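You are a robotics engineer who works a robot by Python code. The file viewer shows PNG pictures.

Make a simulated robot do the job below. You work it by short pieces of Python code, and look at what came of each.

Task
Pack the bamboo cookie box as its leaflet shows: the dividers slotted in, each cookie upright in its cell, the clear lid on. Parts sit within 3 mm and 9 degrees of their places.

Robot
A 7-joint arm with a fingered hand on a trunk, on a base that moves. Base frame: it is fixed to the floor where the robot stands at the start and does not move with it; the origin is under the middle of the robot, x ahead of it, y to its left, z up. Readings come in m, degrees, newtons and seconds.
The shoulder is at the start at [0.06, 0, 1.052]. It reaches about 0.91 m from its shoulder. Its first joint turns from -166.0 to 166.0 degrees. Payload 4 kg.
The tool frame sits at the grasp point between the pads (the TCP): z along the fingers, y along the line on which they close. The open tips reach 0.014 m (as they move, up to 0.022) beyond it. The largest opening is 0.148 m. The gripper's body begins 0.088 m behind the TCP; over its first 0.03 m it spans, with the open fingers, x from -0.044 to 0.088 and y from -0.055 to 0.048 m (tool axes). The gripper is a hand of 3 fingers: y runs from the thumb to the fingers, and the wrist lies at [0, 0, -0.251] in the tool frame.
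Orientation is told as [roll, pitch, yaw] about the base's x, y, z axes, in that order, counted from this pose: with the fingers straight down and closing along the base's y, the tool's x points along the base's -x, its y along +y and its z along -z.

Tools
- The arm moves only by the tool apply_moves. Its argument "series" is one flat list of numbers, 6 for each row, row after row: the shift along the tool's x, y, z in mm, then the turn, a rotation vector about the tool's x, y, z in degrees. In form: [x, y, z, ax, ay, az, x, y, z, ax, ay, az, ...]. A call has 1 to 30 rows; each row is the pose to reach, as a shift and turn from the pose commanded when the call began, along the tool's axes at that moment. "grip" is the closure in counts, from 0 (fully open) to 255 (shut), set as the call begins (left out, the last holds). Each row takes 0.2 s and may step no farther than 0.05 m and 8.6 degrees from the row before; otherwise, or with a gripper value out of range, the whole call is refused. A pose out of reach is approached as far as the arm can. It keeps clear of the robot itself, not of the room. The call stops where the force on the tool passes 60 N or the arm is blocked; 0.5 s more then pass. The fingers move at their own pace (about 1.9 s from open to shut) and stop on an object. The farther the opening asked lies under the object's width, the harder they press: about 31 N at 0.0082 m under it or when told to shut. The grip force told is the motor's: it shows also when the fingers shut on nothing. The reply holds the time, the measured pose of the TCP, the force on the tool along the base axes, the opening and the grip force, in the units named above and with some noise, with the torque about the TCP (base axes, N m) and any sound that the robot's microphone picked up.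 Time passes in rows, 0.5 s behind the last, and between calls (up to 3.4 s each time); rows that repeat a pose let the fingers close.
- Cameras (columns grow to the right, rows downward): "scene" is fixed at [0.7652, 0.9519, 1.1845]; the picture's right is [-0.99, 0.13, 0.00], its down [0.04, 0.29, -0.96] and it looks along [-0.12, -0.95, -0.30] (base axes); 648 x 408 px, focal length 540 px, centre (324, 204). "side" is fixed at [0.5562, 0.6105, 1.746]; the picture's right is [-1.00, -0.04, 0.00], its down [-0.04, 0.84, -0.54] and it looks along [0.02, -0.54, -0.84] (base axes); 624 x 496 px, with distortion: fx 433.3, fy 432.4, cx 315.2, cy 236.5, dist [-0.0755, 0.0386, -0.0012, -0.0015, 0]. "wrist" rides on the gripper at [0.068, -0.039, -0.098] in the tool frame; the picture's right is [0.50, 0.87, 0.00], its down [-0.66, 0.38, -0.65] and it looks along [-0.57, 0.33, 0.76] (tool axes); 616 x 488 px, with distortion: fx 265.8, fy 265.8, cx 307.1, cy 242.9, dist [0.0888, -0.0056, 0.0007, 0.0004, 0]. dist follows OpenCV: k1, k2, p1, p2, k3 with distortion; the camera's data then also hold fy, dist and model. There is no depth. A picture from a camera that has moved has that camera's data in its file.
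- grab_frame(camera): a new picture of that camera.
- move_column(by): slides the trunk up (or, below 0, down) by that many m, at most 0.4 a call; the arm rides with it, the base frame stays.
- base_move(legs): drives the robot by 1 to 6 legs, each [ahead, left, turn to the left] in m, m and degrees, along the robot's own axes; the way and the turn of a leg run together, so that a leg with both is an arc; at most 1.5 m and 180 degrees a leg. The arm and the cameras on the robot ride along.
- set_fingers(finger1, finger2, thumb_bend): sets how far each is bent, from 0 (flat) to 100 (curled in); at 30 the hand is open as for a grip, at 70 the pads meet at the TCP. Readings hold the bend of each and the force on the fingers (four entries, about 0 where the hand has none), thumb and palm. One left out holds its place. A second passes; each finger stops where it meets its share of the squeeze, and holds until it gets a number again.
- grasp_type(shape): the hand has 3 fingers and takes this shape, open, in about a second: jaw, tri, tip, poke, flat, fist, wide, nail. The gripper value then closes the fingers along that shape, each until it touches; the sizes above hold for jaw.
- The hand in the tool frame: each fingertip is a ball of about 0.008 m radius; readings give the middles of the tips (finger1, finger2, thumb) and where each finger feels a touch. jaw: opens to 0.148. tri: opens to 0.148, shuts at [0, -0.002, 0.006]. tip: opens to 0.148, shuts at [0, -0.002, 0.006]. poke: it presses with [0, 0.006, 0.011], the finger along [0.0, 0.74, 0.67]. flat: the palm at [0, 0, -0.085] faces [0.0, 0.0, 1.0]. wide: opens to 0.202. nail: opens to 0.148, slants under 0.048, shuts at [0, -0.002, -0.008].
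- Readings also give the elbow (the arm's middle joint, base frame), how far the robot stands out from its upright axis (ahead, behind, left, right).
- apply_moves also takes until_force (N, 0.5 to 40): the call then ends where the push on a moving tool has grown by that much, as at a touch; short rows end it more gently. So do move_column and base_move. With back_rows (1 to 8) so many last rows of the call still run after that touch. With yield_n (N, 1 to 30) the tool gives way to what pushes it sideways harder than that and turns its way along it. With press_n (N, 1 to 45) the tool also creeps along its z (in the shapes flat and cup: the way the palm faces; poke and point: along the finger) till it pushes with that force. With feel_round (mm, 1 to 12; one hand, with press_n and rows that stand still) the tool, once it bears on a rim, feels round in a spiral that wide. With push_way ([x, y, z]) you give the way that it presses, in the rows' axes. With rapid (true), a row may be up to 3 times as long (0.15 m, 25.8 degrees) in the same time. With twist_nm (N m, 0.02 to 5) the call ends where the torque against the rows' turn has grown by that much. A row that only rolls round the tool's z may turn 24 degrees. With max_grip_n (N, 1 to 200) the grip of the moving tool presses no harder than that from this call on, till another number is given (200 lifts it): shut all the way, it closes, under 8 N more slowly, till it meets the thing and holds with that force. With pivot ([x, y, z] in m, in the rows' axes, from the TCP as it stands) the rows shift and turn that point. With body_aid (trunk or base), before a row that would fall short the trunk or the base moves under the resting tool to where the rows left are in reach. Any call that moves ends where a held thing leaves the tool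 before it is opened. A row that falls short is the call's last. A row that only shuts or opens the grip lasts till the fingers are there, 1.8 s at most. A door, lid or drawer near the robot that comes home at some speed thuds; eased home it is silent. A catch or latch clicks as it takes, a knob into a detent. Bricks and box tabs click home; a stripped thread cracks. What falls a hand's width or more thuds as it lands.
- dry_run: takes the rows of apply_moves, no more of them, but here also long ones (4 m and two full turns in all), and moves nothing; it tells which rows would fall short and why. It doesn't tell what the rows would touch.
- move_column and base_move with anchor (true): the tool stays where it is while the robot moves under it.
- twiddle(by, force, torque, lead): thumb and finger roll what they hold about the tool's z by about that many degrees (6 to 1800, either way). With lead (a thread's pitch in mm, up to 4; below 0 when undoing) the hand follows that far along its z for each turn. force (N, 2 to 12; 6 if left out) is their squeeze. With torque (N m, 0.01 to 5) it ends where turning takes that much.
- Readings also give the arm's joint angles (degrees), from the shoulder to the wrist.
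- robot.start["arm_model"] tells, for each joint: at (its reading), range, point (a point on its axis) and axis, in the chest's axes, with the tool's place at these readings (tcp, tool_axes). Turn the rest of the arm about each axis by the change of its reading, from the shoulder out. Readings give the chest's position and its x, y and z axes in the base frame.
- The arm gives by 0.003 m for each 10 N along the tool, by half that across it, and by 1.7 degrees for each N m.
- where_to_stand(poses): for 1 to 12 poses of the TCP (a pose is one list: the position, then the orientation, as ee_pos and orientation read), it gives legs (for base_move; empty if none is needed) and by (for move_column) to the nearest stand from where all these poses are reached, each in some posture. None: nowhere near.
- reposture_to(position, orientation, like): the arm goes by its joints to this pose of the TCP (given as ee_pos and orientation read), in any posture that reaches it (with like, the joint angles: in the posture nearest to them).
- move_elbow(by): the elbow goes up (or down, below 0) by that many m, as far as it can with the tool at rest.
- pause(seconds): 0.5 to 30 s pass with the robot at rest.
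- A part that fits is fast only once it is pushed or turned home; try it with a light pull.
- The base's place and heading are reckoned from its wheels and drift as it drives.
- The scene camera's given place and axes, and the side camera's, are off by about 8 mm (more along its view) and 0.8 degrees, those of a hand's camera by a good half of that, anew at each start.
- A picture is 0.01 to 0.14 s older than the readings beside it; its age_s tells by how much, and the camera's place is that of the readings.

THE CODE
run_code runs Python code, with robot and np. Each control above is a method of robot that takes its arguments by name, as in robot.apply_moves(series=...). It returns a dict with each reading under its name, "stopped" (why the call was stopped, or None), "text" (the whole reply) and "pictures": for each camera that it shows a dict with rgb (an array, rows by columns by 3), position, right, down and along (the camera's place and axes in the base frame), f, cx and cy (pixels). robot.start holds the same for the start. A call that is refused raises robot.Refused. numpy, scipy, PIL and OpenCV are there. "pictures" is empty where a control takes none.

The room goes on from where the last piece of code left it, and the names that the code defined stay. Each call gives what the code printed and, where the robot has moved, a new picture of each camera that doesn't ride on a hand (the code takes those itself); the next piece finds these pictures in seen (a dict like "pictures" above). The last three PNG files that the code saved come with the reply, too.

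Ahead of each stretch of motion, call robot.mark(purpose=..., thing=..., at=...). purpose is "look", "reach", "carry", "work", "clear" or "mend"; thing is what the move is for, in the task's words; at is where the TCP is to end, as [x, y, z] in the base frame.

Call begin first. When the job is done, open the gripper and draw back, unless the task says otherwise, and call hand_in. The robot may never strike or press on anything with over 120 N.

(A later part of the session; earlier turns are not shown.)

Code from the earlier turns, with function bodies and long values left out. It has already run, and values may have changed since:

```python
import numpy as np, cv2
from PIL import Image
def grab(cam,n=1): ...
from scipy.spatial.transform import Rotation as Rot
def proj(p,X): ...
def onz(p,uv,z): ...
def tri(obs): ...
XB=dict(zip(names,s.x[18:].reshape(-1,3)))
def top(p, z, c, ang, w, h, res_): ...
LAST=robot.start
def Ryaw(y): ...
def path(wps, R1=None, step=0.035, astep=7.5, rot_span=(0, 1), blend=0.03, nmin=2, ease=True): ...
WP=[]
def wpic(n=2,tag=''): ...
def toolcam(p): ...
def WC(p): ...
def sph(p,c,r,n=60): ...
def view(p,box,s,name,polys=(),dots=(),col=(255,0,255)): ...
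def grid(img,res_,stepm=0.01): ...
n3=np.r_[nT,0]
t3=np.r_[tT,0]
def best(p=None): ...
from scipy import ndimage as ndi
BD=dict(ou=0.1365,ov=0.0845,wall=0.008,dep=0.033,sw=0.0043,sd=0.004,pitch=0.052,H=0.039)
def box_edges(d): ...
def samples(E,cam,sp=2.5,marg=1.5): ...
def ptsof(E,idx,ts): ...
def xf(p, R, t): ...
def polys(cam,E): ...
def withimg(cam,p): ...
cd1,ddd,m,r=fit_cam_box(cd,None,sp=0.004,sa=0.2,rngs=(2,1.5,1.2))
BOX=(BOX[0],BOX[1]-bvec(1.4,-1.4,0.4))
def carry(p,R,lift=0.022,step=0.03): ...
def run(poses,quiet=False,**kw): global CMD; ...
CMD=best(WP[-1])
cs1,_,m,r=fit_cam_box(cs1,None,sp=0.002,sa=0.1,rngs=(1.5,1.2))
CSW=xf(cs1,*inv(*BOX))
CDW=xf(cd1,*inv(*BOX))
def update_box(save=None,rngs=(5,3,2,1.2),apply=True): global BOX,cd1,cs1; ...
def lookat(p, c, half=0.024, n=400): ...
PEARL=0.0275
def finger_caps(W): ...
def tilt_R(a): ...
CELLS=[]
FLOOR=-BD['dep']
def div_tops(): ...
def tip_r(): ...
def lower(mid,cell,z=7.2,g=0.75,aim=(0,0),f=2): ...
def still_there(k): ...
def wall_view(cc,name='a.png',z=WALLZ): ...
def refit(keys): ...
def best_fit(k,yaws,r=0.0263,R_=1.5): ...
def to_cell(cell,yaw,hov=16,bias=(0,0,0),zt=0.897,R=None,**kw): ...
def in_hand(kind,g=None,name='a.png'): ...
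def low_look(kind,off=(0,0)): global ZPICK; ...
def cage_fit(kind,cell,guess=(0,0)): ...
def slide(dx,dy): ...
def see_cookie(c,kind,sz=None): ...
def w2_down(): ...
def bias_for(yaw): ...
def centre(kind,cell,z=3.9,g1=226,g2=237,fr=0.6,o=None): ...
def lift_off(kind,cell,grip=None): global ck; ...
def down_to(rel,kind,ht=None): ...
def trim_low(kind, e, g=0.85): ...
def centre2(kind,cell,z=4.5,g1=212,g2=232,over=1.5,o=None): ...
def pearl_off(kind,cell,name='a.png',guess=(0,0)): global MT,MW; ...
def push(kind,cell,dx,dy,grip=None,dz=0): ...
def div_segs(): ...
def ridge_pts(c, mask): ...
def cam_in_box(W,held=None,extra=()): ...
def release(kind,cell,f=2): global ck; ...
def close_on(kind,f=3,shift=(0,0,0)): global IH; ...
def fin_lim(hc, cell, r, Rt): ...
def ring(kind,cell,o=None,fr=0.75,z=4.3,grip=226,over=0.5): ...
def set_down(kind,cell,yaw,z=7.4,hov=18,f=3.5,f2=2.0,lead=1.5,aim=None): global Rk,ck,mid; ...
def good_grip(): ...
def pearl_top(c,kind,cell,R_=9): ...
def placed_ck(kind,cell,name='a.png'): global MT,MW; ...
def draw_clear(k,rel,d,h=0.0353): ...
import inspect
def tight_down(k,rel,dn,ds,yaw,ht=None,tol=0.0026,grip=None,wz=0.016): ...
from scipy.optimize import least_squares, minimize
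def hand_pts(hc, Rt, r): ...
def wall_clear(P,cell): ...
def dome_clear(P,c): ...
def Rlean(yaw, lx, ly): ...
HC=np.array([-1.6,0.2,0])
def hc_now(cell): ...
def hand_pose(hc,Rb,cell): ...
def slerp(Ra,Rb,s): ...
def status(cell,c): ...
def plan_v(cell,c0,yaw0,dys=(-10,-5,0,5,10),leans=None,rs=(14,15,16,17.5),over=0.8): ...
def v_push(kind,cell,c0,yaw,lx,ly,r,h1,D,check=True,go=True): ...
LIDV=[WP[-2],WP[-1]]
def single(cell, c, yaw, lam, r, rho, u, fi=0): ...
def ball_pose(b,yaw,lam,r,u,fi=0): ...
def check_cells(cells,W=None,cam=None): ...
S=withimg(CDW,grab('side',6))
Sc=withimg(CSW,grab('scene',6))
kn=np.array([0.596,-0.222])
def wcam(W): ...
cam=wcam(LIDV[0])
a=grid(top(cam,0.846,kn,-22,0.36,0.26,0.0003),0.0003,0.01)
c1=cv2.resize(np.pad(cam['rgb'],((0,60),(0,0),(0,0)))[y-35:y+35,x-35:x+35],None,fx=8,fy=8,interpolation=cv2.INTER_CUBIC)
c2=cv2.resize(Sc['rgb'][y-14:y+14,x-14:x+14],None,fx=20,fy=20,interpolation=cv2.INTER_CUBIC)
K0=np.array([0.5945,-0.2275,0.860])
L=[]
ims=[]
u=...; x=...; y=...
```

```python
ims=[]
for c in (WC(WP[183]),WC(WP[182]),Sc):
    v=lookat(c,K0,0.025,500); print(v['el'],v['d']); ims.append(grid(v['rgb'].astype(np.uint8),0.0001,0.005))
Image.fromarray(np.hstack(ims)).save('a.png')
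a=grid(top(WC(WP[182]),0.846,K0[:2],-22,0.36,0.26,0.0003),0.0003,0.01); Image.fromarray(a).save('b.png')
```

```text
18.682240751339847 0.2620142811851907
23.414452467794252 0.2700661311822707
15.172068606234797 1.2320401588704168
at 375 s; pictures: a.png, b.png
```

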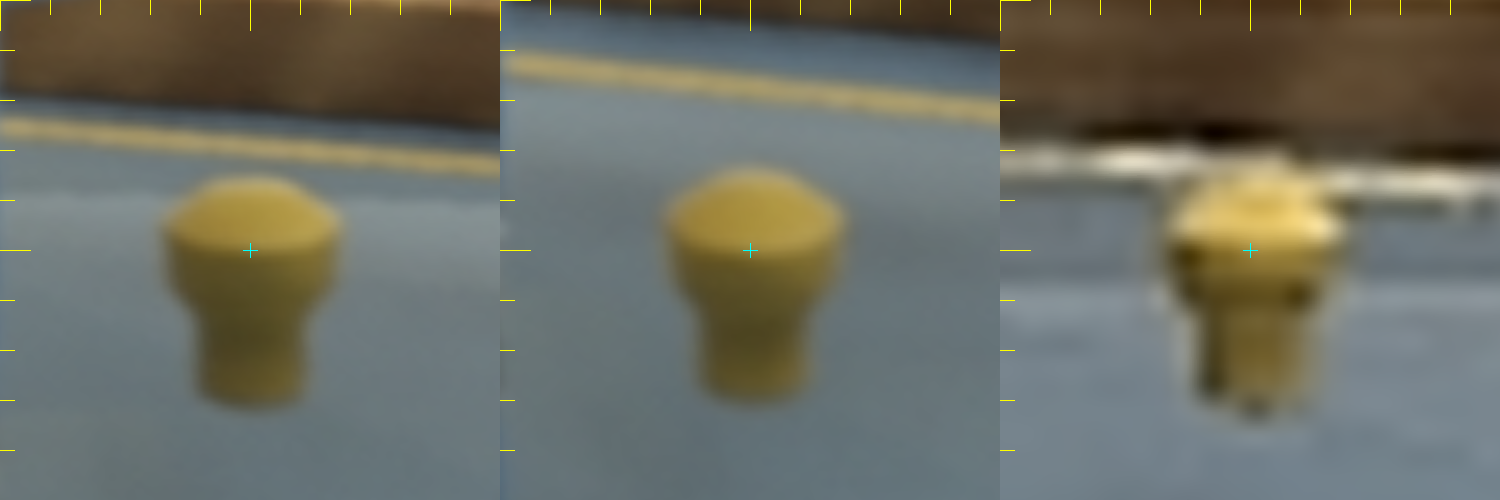

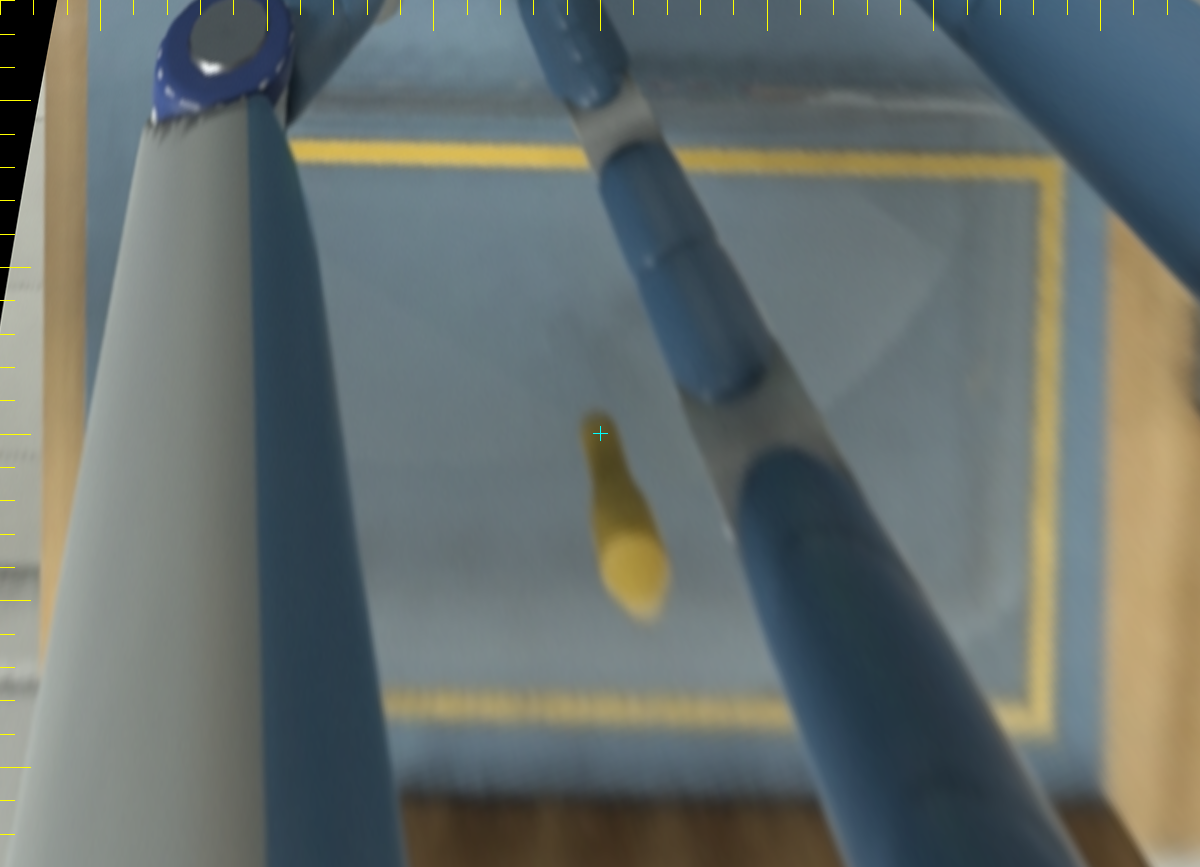

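```python
LD=dict(a=0.139,b=0.087,w=0.007)
def lid_edges(d=None):
    d=LD if d is None else d; E=[]
    for a,b in((d['a'],d['b']),(d['a']-d['w'],d['b']-d['w'])):
        for s in(-1,1): E+=[([s*b,-a,0],[s*b,a,0]),([-b,s*a,0],[b,s*a,0])]
    return np.array(E,float)
def goldness(p):
    a=p['rgb'].astype(np.float32); return (a[...,0]+a[...,1])/2-a[...,2]
def frame_pts(cam,R,t,rng,mask=None,sp=3,con=18):
    # middle line of the gold frame, found across a profile in the lid's plane
    a,b=LD['a']-LD['w']/2,LD['b']-LD['w']/2; E=np.array([e for s in(-1,1) for e in(([s*b,-a+.012,0],[s*b,a-.012,0]),([-b+.012,s*a,0],[b-.012,s*a,0]))])
    c=xf(cam,R,t); idx,ts=samples(E,c,sp); X=ptsof(E,idx,ts); N=np.array([[1,0,0],[0,1,0],[1,0,0],[0,1,0.]])[idx]
    o=np.arange(-rng-0.009,rng+0.00901,0.0003); uv=proj(c,(X[:,None]+o[None,:,None]*N[:,None]).reshape(-1,3)).reshape(len(X),len(o),2).astype(np.float32)
    g=cv2.remap(goldness(cam),uv[...,0],uv[...,1],cv2.INTER_CUBIC,borderMode=cv2.BORDER_REPLICATE); h,w=cam['rgb'].shape[:2]
    ok=((uv[...,0]>1)&(uv[...,0]<w-2)&(uv[...,1]>1)&(uv[...,1]<h-2)).all(1)
    if mask is not None: ok&=~(cv2.remap(mask.astype(np.uint8),uv[...,0],uv[...,1],cv2.INTER_NEAREST)>0)[:,np.abs(o)<0.0075].any(1)
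    k=int(LD['w']/2/0.0003); gs=ndi.uniform_filter1d(g,2*k-3,axis=1); f=np.minimum(gs-np.roll(gs,2*k,1),gs-np.roll(gs,-2*k,1)); f[:,np.abs(o)>rng]=-99
    j=f.argmax(1); ii=np.arange(len(j)); ok&=f[ii,j]>con; dg=ndi.gaussian_filter1d(g,2.5,axis=1,order=1); off=np.zeros(len(j)); wd=off.copy()
    for i in ii[ok]:
        l=np.arange(max(0,j[i]-k-7),j[i]-k+8); r=np.arange(j[i]+k-7,min(len(o),j[i]+k+8)); wl=np.clip(dg[i,l],0,None)**3+1e-9; wr=np.clip(-dg[i,r],0,None)**3+1e-9
        p,q=(wl@o[l])/wl.sum(),(wr@o[r])/wr.sum(); off[i]=(p+q)/2; wd[i]=q-p
    U=proj(c,X+off[:,None]*N); dX=np.c_[N[:,1],N[:,0],N[:,2]]; tg=proj(c,X+dX*1e-4)-proj(c,X); tg/=np.linalg.norm(tg,axis=1,keepdims=True)
    return X[ok],U[ok],np.c_[-tg[:,1],tg[:,0]][ok],idx[ok],off[ok],wd[ok]
def fit_lid(cams,R,t,rngs=(0.008,0.003,0.002),sig=(1,1,1e-4,1e-3,1e-3,1),masks=None,say=True):
    x=np.zeros(6); mk=lambda x:(R@Rot.from_rotvec(x[3:]).as_matrix(),t+R@x[:3]); masks=masks or [None]*len(cams)
    for rng in rngs:
        M=[(c,)+frame_pts(c,*mk(x),rng,m) for c,m in zip(cams,masks)]
        def res(x):
            Rr,tt=mk(x); return np.concatenate([((proj(c,X@Rr.T+tt)-U)*n).sum(1)/0.3 for c,X,U,n,*_ in M if len(X)]+[x/np.array(sig)*3])
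        s=least_squares(res,x,loss='soft_l1',x_scale=0.001); x=s.x
    if say:
        for c in cams:
            X,U,n,idx,off,wd=frame_pts(c,*mk(x),0.002,masks[[id(q) for q in cams].index(id(c))]); print('   sides',[(int((idx==i).sum()),round(float(np.median(off[idx==i]))*1000,2),round(float(np.median(wd[idx==i]))*1000,1)) if (idx==i).any() else None for i in range(4)])
    return mk(x)
def Rz(a): return Rot.from_euler('z',a,degrees=True).as_matrix()
def yawof(R): return np.degrees(np.arctan2(R[1,1],R[0,1]))
for cams in([S],[WC(WP[182])],[WC(WP[183])],[S,Sc]):
    Rl,tl=fit_lid(cams,Rz(-23-90),np.array([0.5945,-0.2275,0.846])); print(np.round(tl,4),round(yawof(Rl),2))
LID=(Rl,tl)
print(LAST['robot x, y, heading'],LAST['stands out'],LAST['chest position'])
for z in(0.9,0.95,1.0):
    P=onz(S,np.array([[358,265.],[362,245],[375,228],[360,290],[375,320]]),z); print(z,np.round(P@n3,3),np.round(P@t3,3))
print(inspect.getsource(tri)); print(tri([Sc,S],[np.array([415,238.]),np.array([358,262.])]) if True else 0)
```

```text
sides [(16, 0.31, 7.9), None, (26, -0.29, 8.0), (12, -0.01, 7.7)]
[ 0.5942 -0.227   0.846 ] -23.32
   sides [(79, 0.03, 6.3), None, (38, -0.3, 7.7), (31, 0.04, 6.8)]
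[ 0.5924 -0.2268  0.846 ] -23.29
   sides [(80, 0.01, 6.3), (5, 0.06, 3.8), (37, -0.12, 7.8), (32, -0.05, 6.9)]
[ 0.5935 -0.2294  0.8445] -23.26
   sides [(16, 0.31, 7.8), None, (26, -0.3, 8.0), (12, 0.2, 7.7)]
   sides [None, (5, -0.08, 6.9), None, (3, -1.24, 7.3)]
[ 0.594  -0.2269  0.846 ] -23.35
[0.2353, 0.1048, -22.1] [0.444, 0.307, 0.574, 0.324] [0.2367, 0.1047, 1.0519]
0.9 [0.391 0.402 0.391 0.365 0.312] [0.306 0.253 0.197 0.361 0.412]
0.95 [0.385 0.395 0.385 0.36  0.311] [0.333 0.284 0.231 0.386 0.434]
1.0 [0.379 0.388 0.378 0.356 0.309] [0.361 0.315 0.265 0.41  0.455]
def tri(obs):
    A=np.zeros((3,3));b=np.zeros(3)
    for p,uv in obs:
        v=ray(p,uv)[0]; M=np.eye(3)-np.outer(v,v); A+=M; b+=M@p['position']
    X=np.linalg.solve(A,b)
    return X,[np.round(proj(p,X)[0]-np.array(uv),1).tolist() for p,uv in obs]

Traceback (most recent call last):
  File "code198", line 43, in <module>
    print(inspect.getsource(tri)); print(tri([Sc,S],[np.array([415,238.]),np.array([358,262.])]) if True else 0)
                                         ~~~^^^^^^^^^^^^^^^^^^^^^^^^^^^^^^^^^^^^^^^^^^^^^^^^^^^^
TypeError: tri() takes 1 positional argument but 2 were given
at 375 s; pictures: none, as the robot has not moved
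```

```python
LD['b']=0.0868; YP=-53.3; Rg=Ryaw(YP); G=np.r_[LID[1][:2],0.8612]-Rg@(HC/1000)
robot.mark(purpose='reach',thing='clear lid',at=G.tolist())
a=CMD[0].copy(); w1=a+(G-a)*0.04; w1[2]=0.905; w2=G-(G-a)*0.04; w2[2]=0.906
run(path([w1,w2,G+[0,0,0.024]],Rg,step=0.046,astep=8.3,rot_span=(0.04,0.93),blend=0.025),grip=199)
KP=np.array([[5.5,0],[5.5,9.2],[7.6,12.5],[9,17.6],[4,21.6]])/1000
def knob_polys(c): return [proj(c,np.c_[np.cos(np.linspace(0,2*np.pi,40))*r,np.sin(np.linspace(0,2*np.pi,40))*r,np.full(40,z)]) for r,z in KP[[0,3]]]
def bluemask(W):
    t,R=toolcam(W); ct=xf(WC(W),R,t); fm=np.zeros(W['rgb'].shape[:2],np.uint8)
    for a,b,r_ in finger_caps(W):
        if min(a[2],b[2])>-0.06: cv2.fillConvexPoly(fm,cv2.convexHull(np.round(np.vstack([sph(ct,a,r_+0.001),sph(ct,b,r_+0.001)])).astype(np.int32)),1)
    return fm>0
W=wpic(3,'lid'); t,R=toolcam(W); b=(best(W)[0]*3+CMD[0])/4; cam=dict(WC(W)); cam['position']=cam['position']+(b-t)
Rl,tl=fit_lid([cam],*LID,sig=(1,1,1,0.02,0.02,1),masks=[bluemask(W)]); print(np.round(tl,4),yawof(Rl),np.degrees(Rl[:2,2]),'from tool',np.round((tl-b)*1000,1),'b-cmd',np.round((b-CMD[0])*1000,1))
c=xf(cam,Rl,tl); view(c,(0,0,616,488),2.2,'a.png',polys(c,lid_edges())+knob_polys(c)); view(c,(250,140,370,260),7,'b.png',knob_polys(c))
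```

```text
t 379.1 pos [0.5936, -0.2257, 0.8845] ori [0.0, -0.1, -53.4] F [0.1, 0.2, -0.4] M [0.02, 0.04, 0.0] w 0.0303 gf 0.1 stop None
   sides [(84, -0.01, 6.1), None, (85, 0.0, 6.1), (36, 0.01, 6.7)]
[ 0.5957 -0.2303  0.8465] -23.20911333055715 [ 0.01055788 -0.02124032] from tool [  2.5  -4.5 -37.8] b-cmd [ 0.3 -0.  -1. ]
at 379 s; pictures: scene, side, a.png, b.png
```

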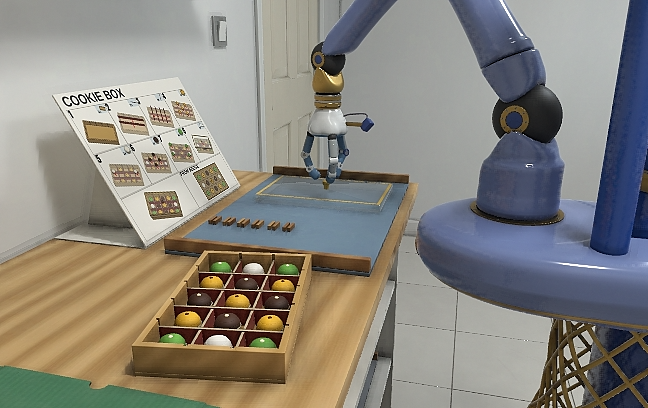

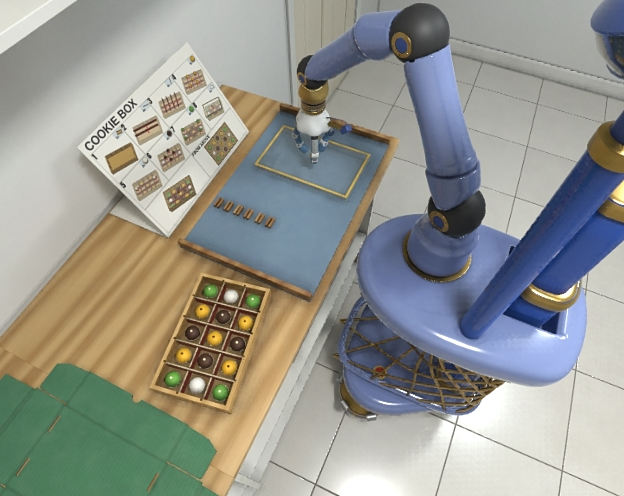

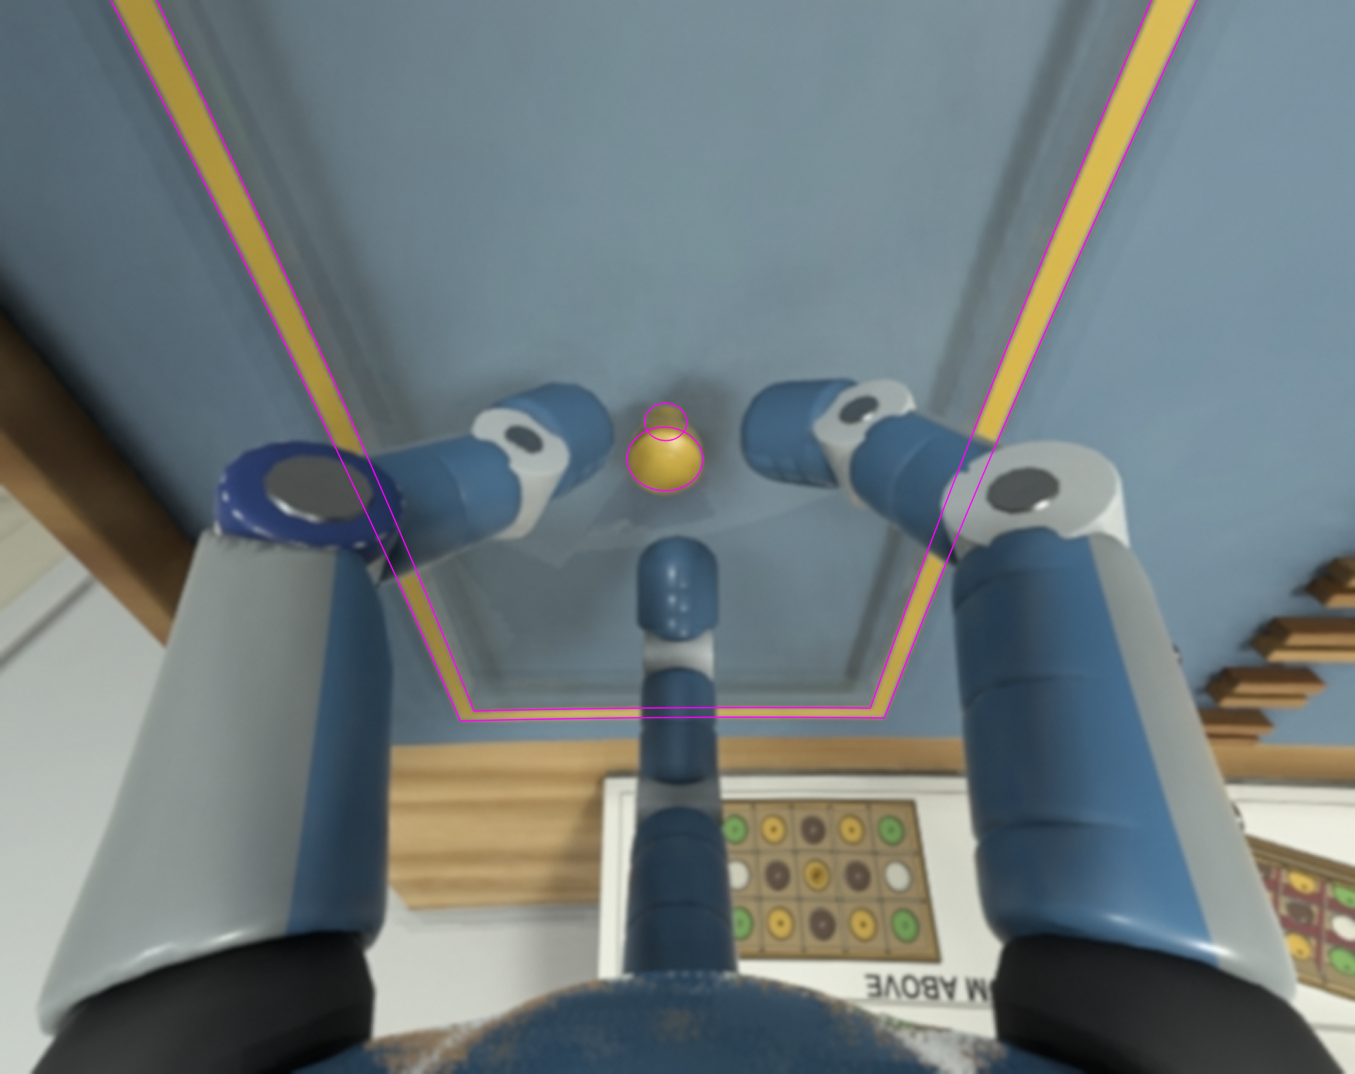

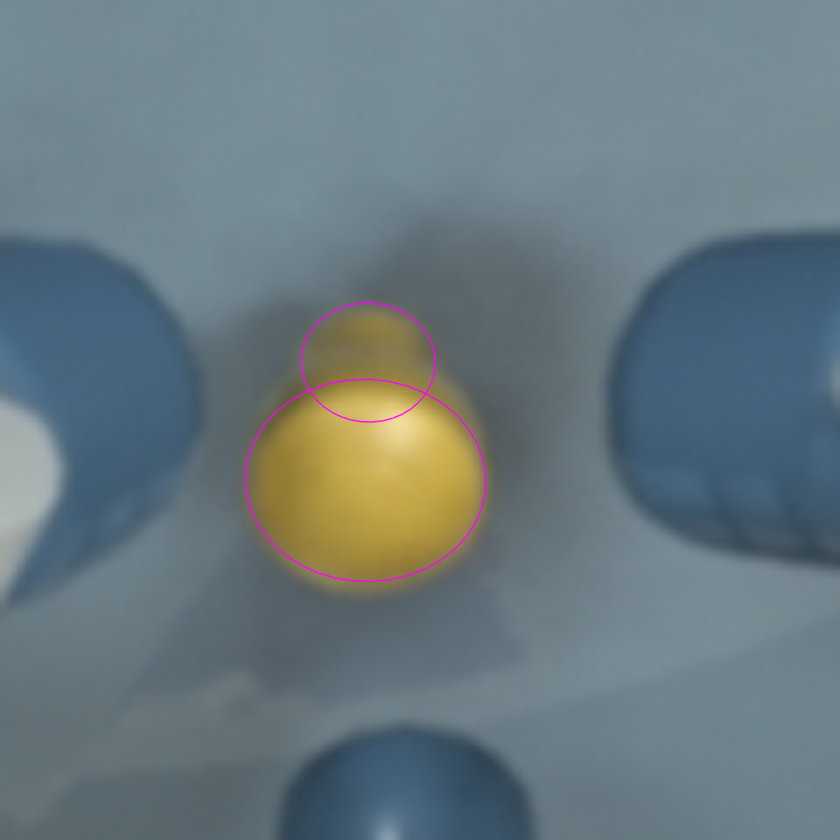

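```python
LIDW=(Rl,tl,b.copy()); update_box()
S=withimg(cd1,grab('side',8)); Sc=withimg(cs1,grab('scene',8))
def cell_view(c,z):
    q=np.ascontiguousarray(top(c,z,np.zeros(2),90,0.3,0.19,0.0002).astype(np.uint8))
    for k,x,y in CELLS:
        u,v=int(round(750+y*5)),int(round(475+x*5)); cv2.circle(q,(u,v),15,(255,0,255),1)
    return q
Image.fromarray(cell_view(S,FLOOR+PEARL)).save('a.png')
P=[]
for k,x,y in CELLS:
    P.append(proj(Sc,np.c_[x/1000+0.003*np.cos(np.linspace(0,6.283,20)),y/1000+0.003*np.sin(np.linspace(0,6.283,20)),np.full(20,FLOOR+PEARL)]))
view(Sc,(120,235,330,390),7,'b.png',P+polys(Sc,div_tops()))
print(len(CELLS),CELLS)
```

```text
box moved [-0.08  0.04] -0.01 med 0.09 772
15 [('y', 0, 0), ('y', -52, 52), ('y', -52, -52), ('y', 52, 52), ('y', 52, -52), ('w', 0, 104), ('w', 0, -104), ('b', 52, 0), ('b', -52, 0), ('b', 0, 52), ('b', 0, -52), ('g', -52, -104), ('g', 52, -104), ('g', 52, 104), ('g', -52, 104)]
at 379 s; pictures: a.png, b.png
```

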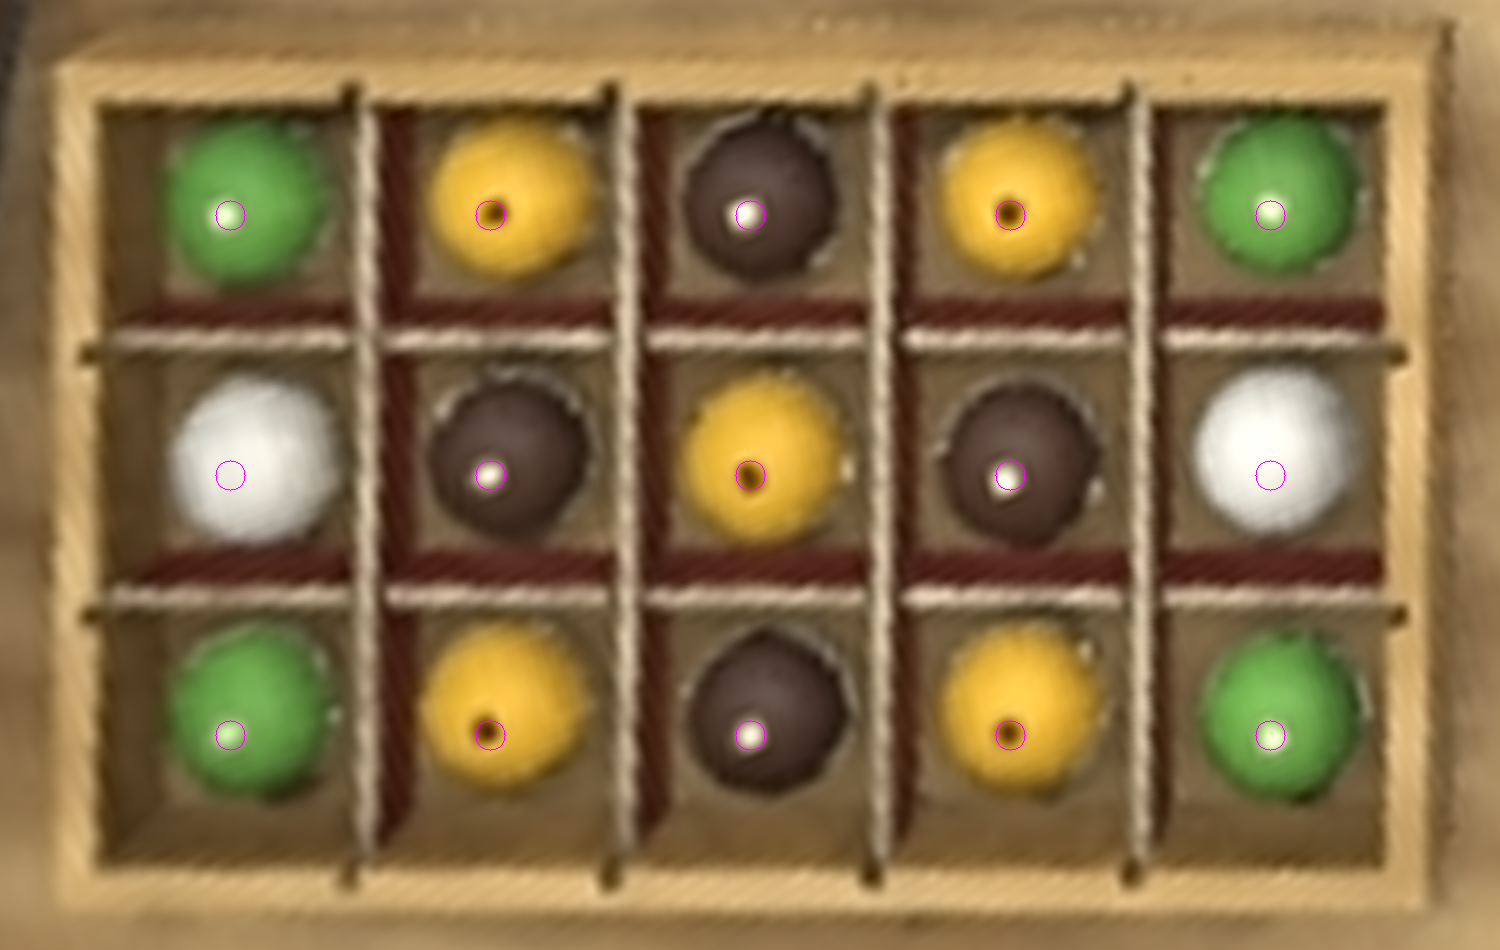

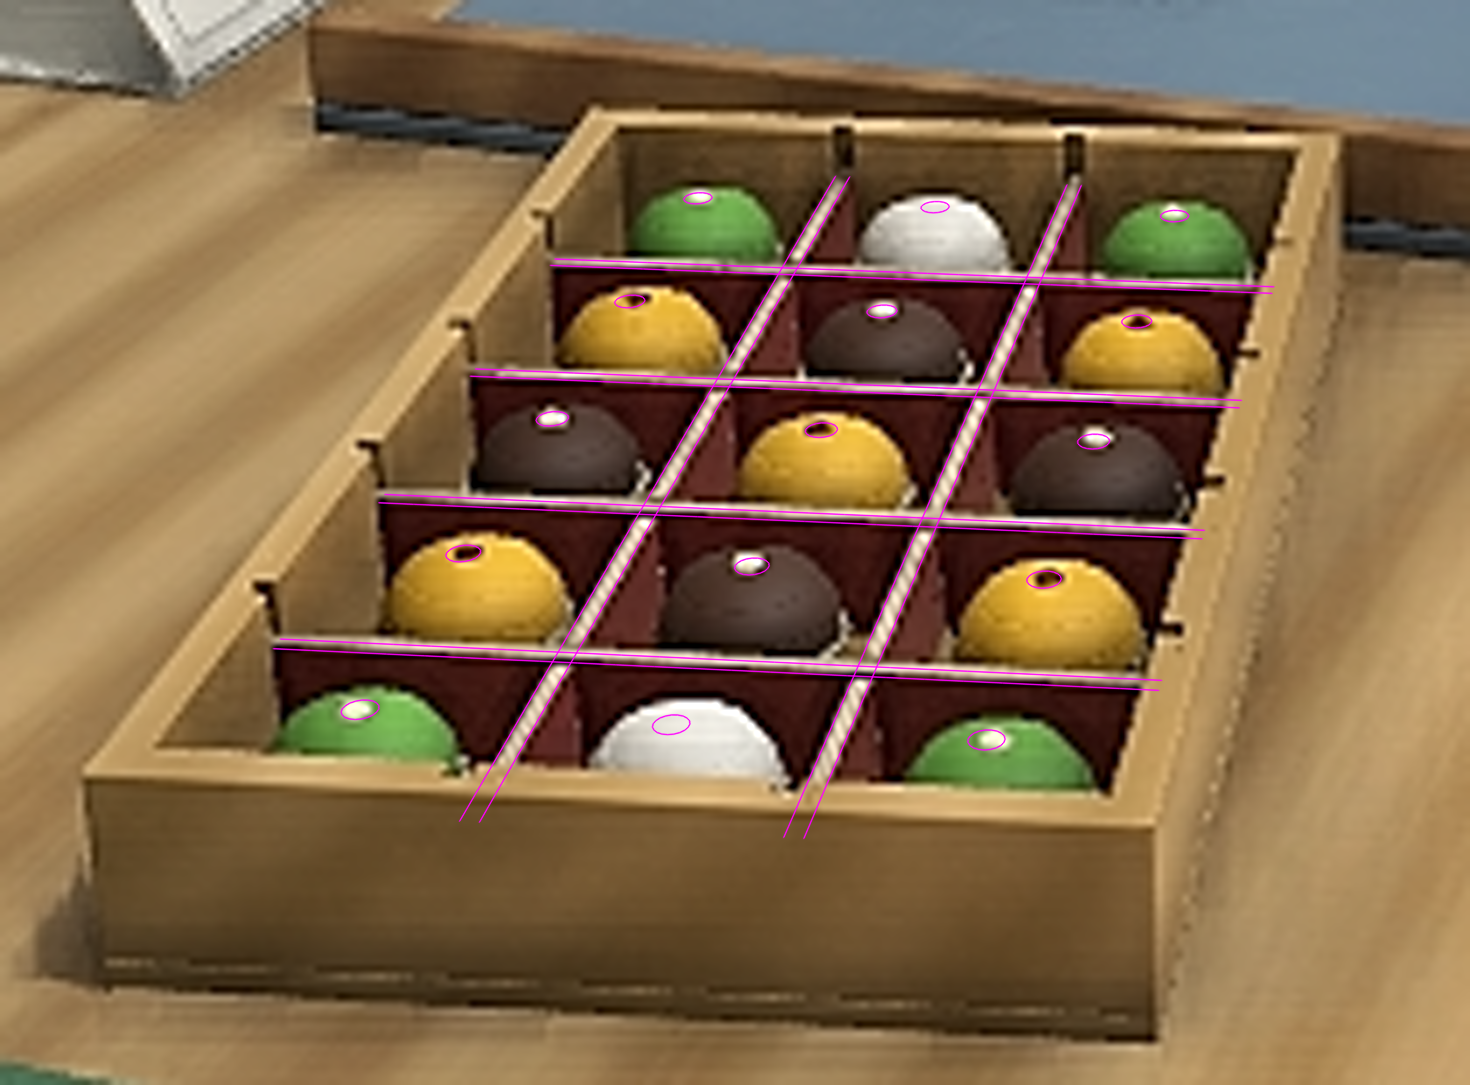

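```python
Rl,tl,b=LIDW; LD['w']=0.0062; LD['a']=0.1386; LD['b']=0.0864
G=CMD[0]+(tl-b)+n3*0.0004-CMD[1]@(HC/1000)+[0,0,0.0150]; w=G.copy(); w[2]+=0.013; print(G)
robot.mark(purpose='reach',thing='clear lid',at=G.tolist())
run(path([w,G],step=0.009,blend=0.007),quiet=True); print(LAST['force'],LAST['finger forces'],tip_r())
def lid_look(guess=None,sig=(1,1,1,0.03,0.03,1),rngs=(0.008,0.003,0.002),name='a.png',say=True):
    # lid's pose in the tool's axes
    W=wpic(3,'lid'); t,R=toolcam(W); ct=xf(WC(W),R,t)
    Rq,tq=fit_lid([ct],*guess,rngs=rngs,sig=sig,masks=[bluemask(W)],say=say)
    print('  lid in tool',np.round(tq*1000,1),'tilt',np.round(np.degrees(Rq[:2,2]),2),'turn',round(np.degrees(np.arctan2(Rq[1,1],Rq[0,1])),2))
    if name: c=xf(ct,Rq,tq); view(c,(0,0,616,420),2.2,name,polys(c,lid_edges())+knob_polys(c))
    return Rq,tq
LH=lid_look((CMD[1].T@Rl,np.array([-0.0016,0.0002,0.015])))
```

```text
[ 0.59468001 -0.22923374  0.862425  ]
  | ['touch: [-, [-0.0197, 0.0113, 0.0163], -]']
[1.9, 0.4, 1.0] [0.1, 0.6, 0.0, 0.1, 0.0, 0.0] [25.1 23.8 23.3]
   sides [(73, -0.01, 6.1), None, (76, 0.01, 6.0), (39, 0.01, 6.5)]
  lid in tool [-0.6 -0.6 15.5] tilt [-0.17 -0.02] turn 149.88
at 380 s; pictures: scene, side, a.png
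```

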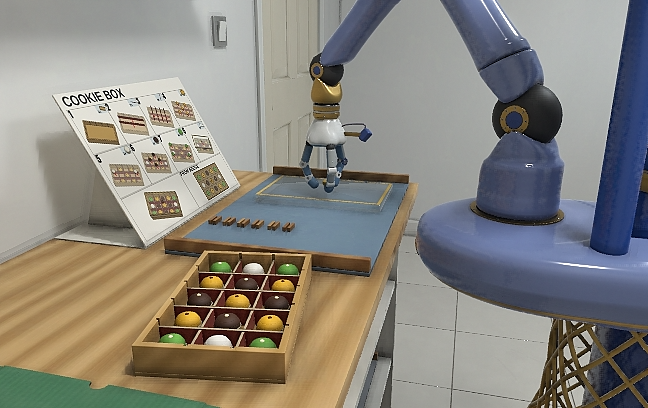

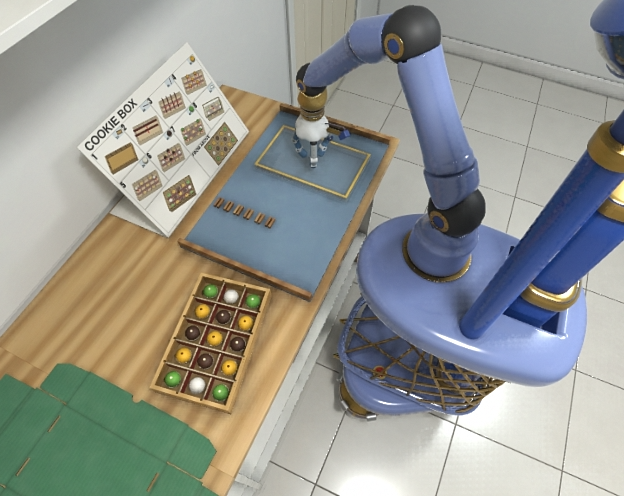

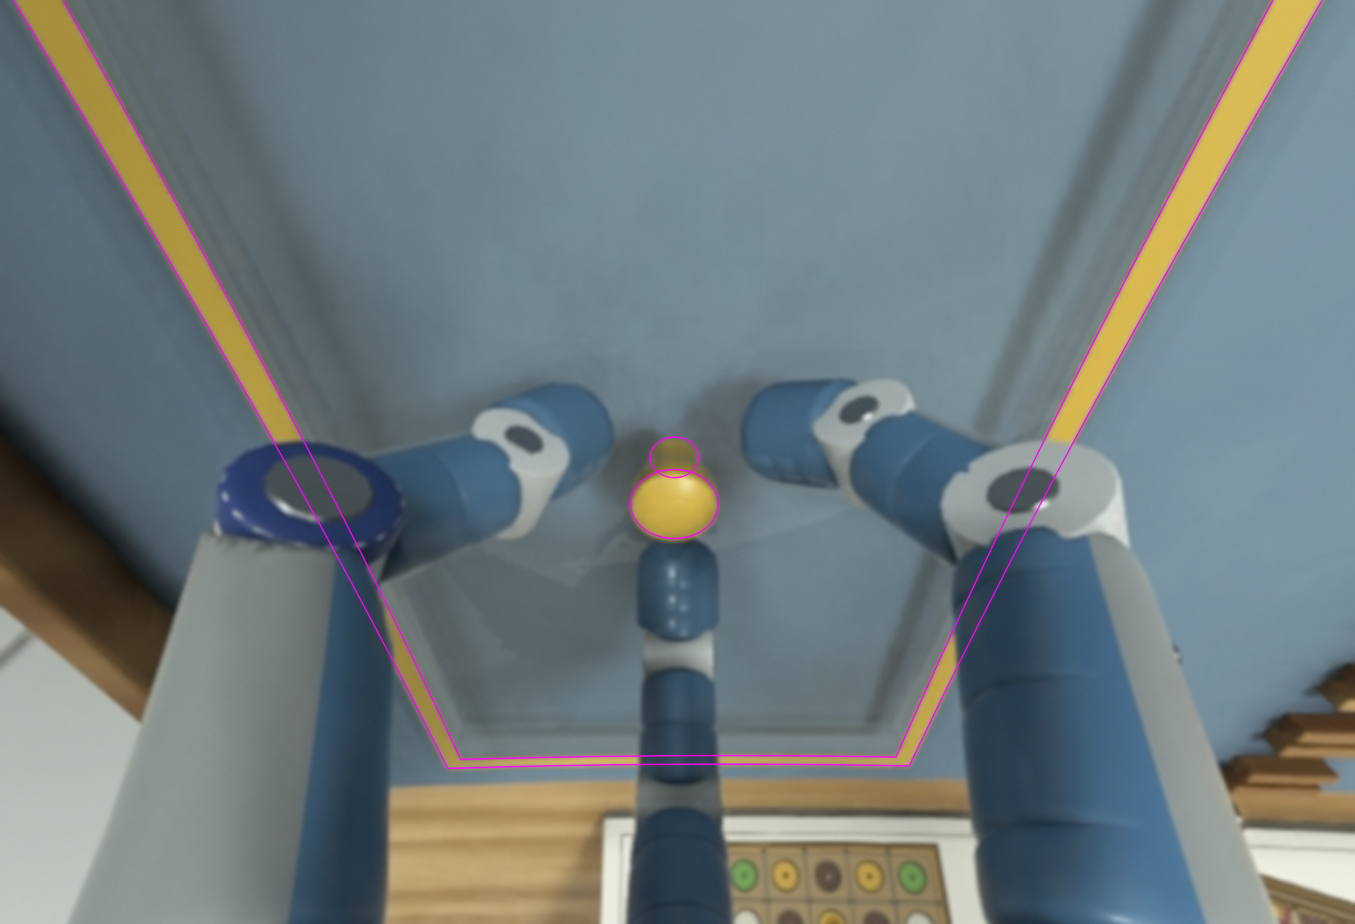

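```python
P0,Rc=CMD
run([(P0+Rc@np.array([0.0005,-0.0004,-0.0002]),Rc)]*3,grip=255,max_grip_n=16,quiet=True); print(LAST['force'],LAST['finger forces'],tip_r(),LAST['gripper_width'],LAST['finger_force'],np.array(LAST['fingertips'])[:,2])
LH=lid_look(LH)
```

```text
| ['mean force: [-0.39, -0.26, 2.08]', 'touch: [[0.0096, 0.0046, 0.0057], [-0.0082, 0.005, 0.0059], [0.0006, -0.0101, 0.0078]]']
[-0.7, 1.0, 1.5] [8.2, 7.7, 0.1, 0.0, 8.8, 0.1] [13.5 13.5 12.7] 0.0113 15.9 [0.0064 0.0055 0.0066]
   sides [(64, -0.0, 6.0), None, (67, 0.01, 6.1), (40, -0.0, 6.6)]
  lid in tool [-1.4  1.  15.3] tilt [-0.21  0.01] turn 149.87
at 381 s; pictures: scene, side, a.png
```

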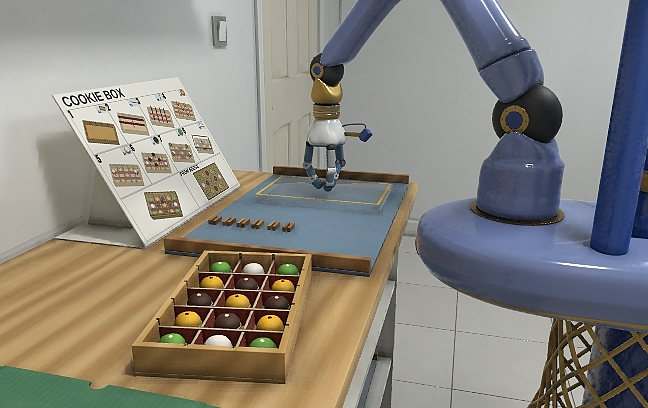

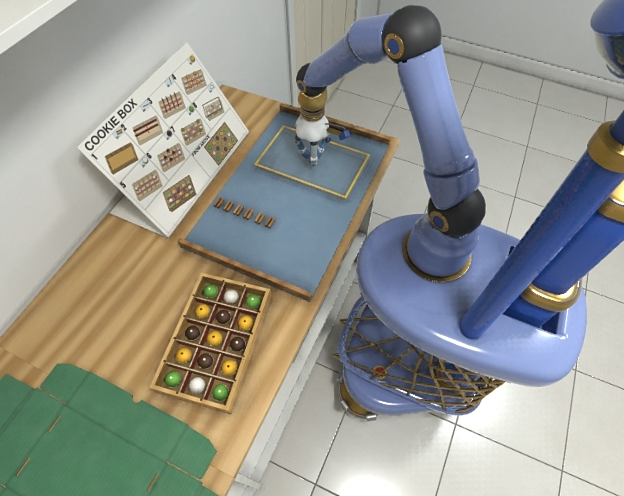

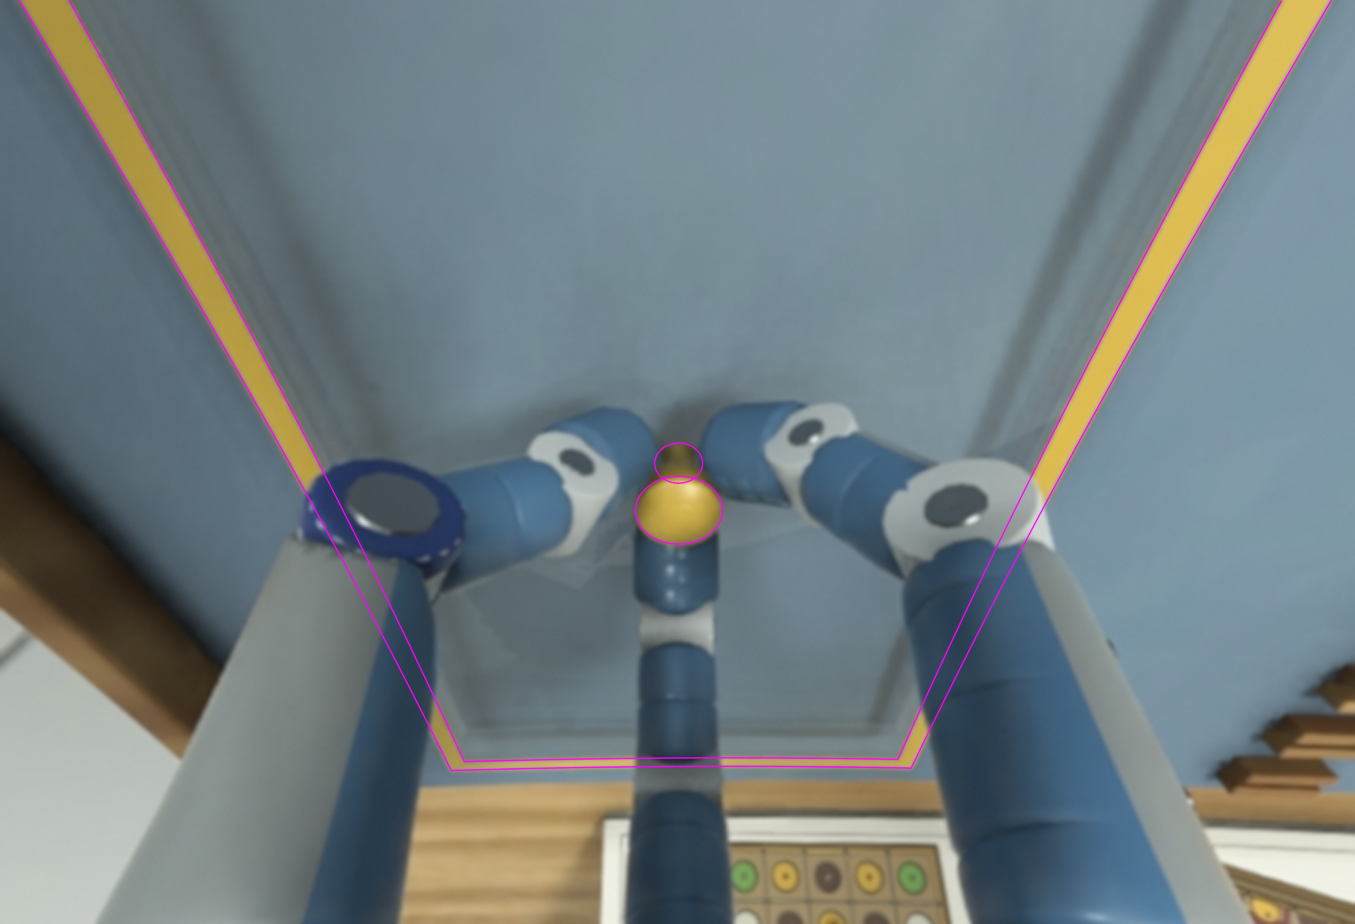

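```python
robot.mark(purpose='carry',thing='clear lid',at=(BOX[1]+[0,0,0.018]).tolist())
P0,Rc=CMD
run([(P0+[0,0,z],Rc) for z in(0.002,0.008,0.02,0.035,0.047,0.053)]); print(LAST['finger forces'],tip_r())
LH=lid_look(LH,rngs=(0.015,0.006,0.003,0.002),sig=(0.02,0.02,0.01,0.2,0.2,1))
Sc=withimg(CSW,grab('scene',4)); Image.fromarray(cv2.resize(Sc['rgb'][130:220,235:415].astype(np.uint8),None,fx=8,fy=8,interpolation=cv2.INTER_CUBIC)).save('b.png')
```

```text
t 382.8 pos [0.5939, -0.2285, 0.9127] ori [0.0, -0.2, -53.4] F [-0.2, -0.5, -2.2] M [-0.02, 0.01, 0.0] w 0.0113 gf 16.2 stop None
  | ['touch: [[0.0074, 0.0056, 0.0059], [-0.008, 0.0059, 0.0063], [0.0002, -0.0087, 0.0058]]']
[20.0, 18.9, 0.1, 0.0, 20.1, 0.0] [13.8 13.4 12.3]
   sides [(61, 0.0, 6.0), None, (67, 0.0, 6.0), (36, -0.01, 6.5)]
  lid in tool [-1.6  1.8 14.5] tilt [-0.01 -0.45] turn 149.35
at 383 s; pictures: scene, side, a.png, b.png
```

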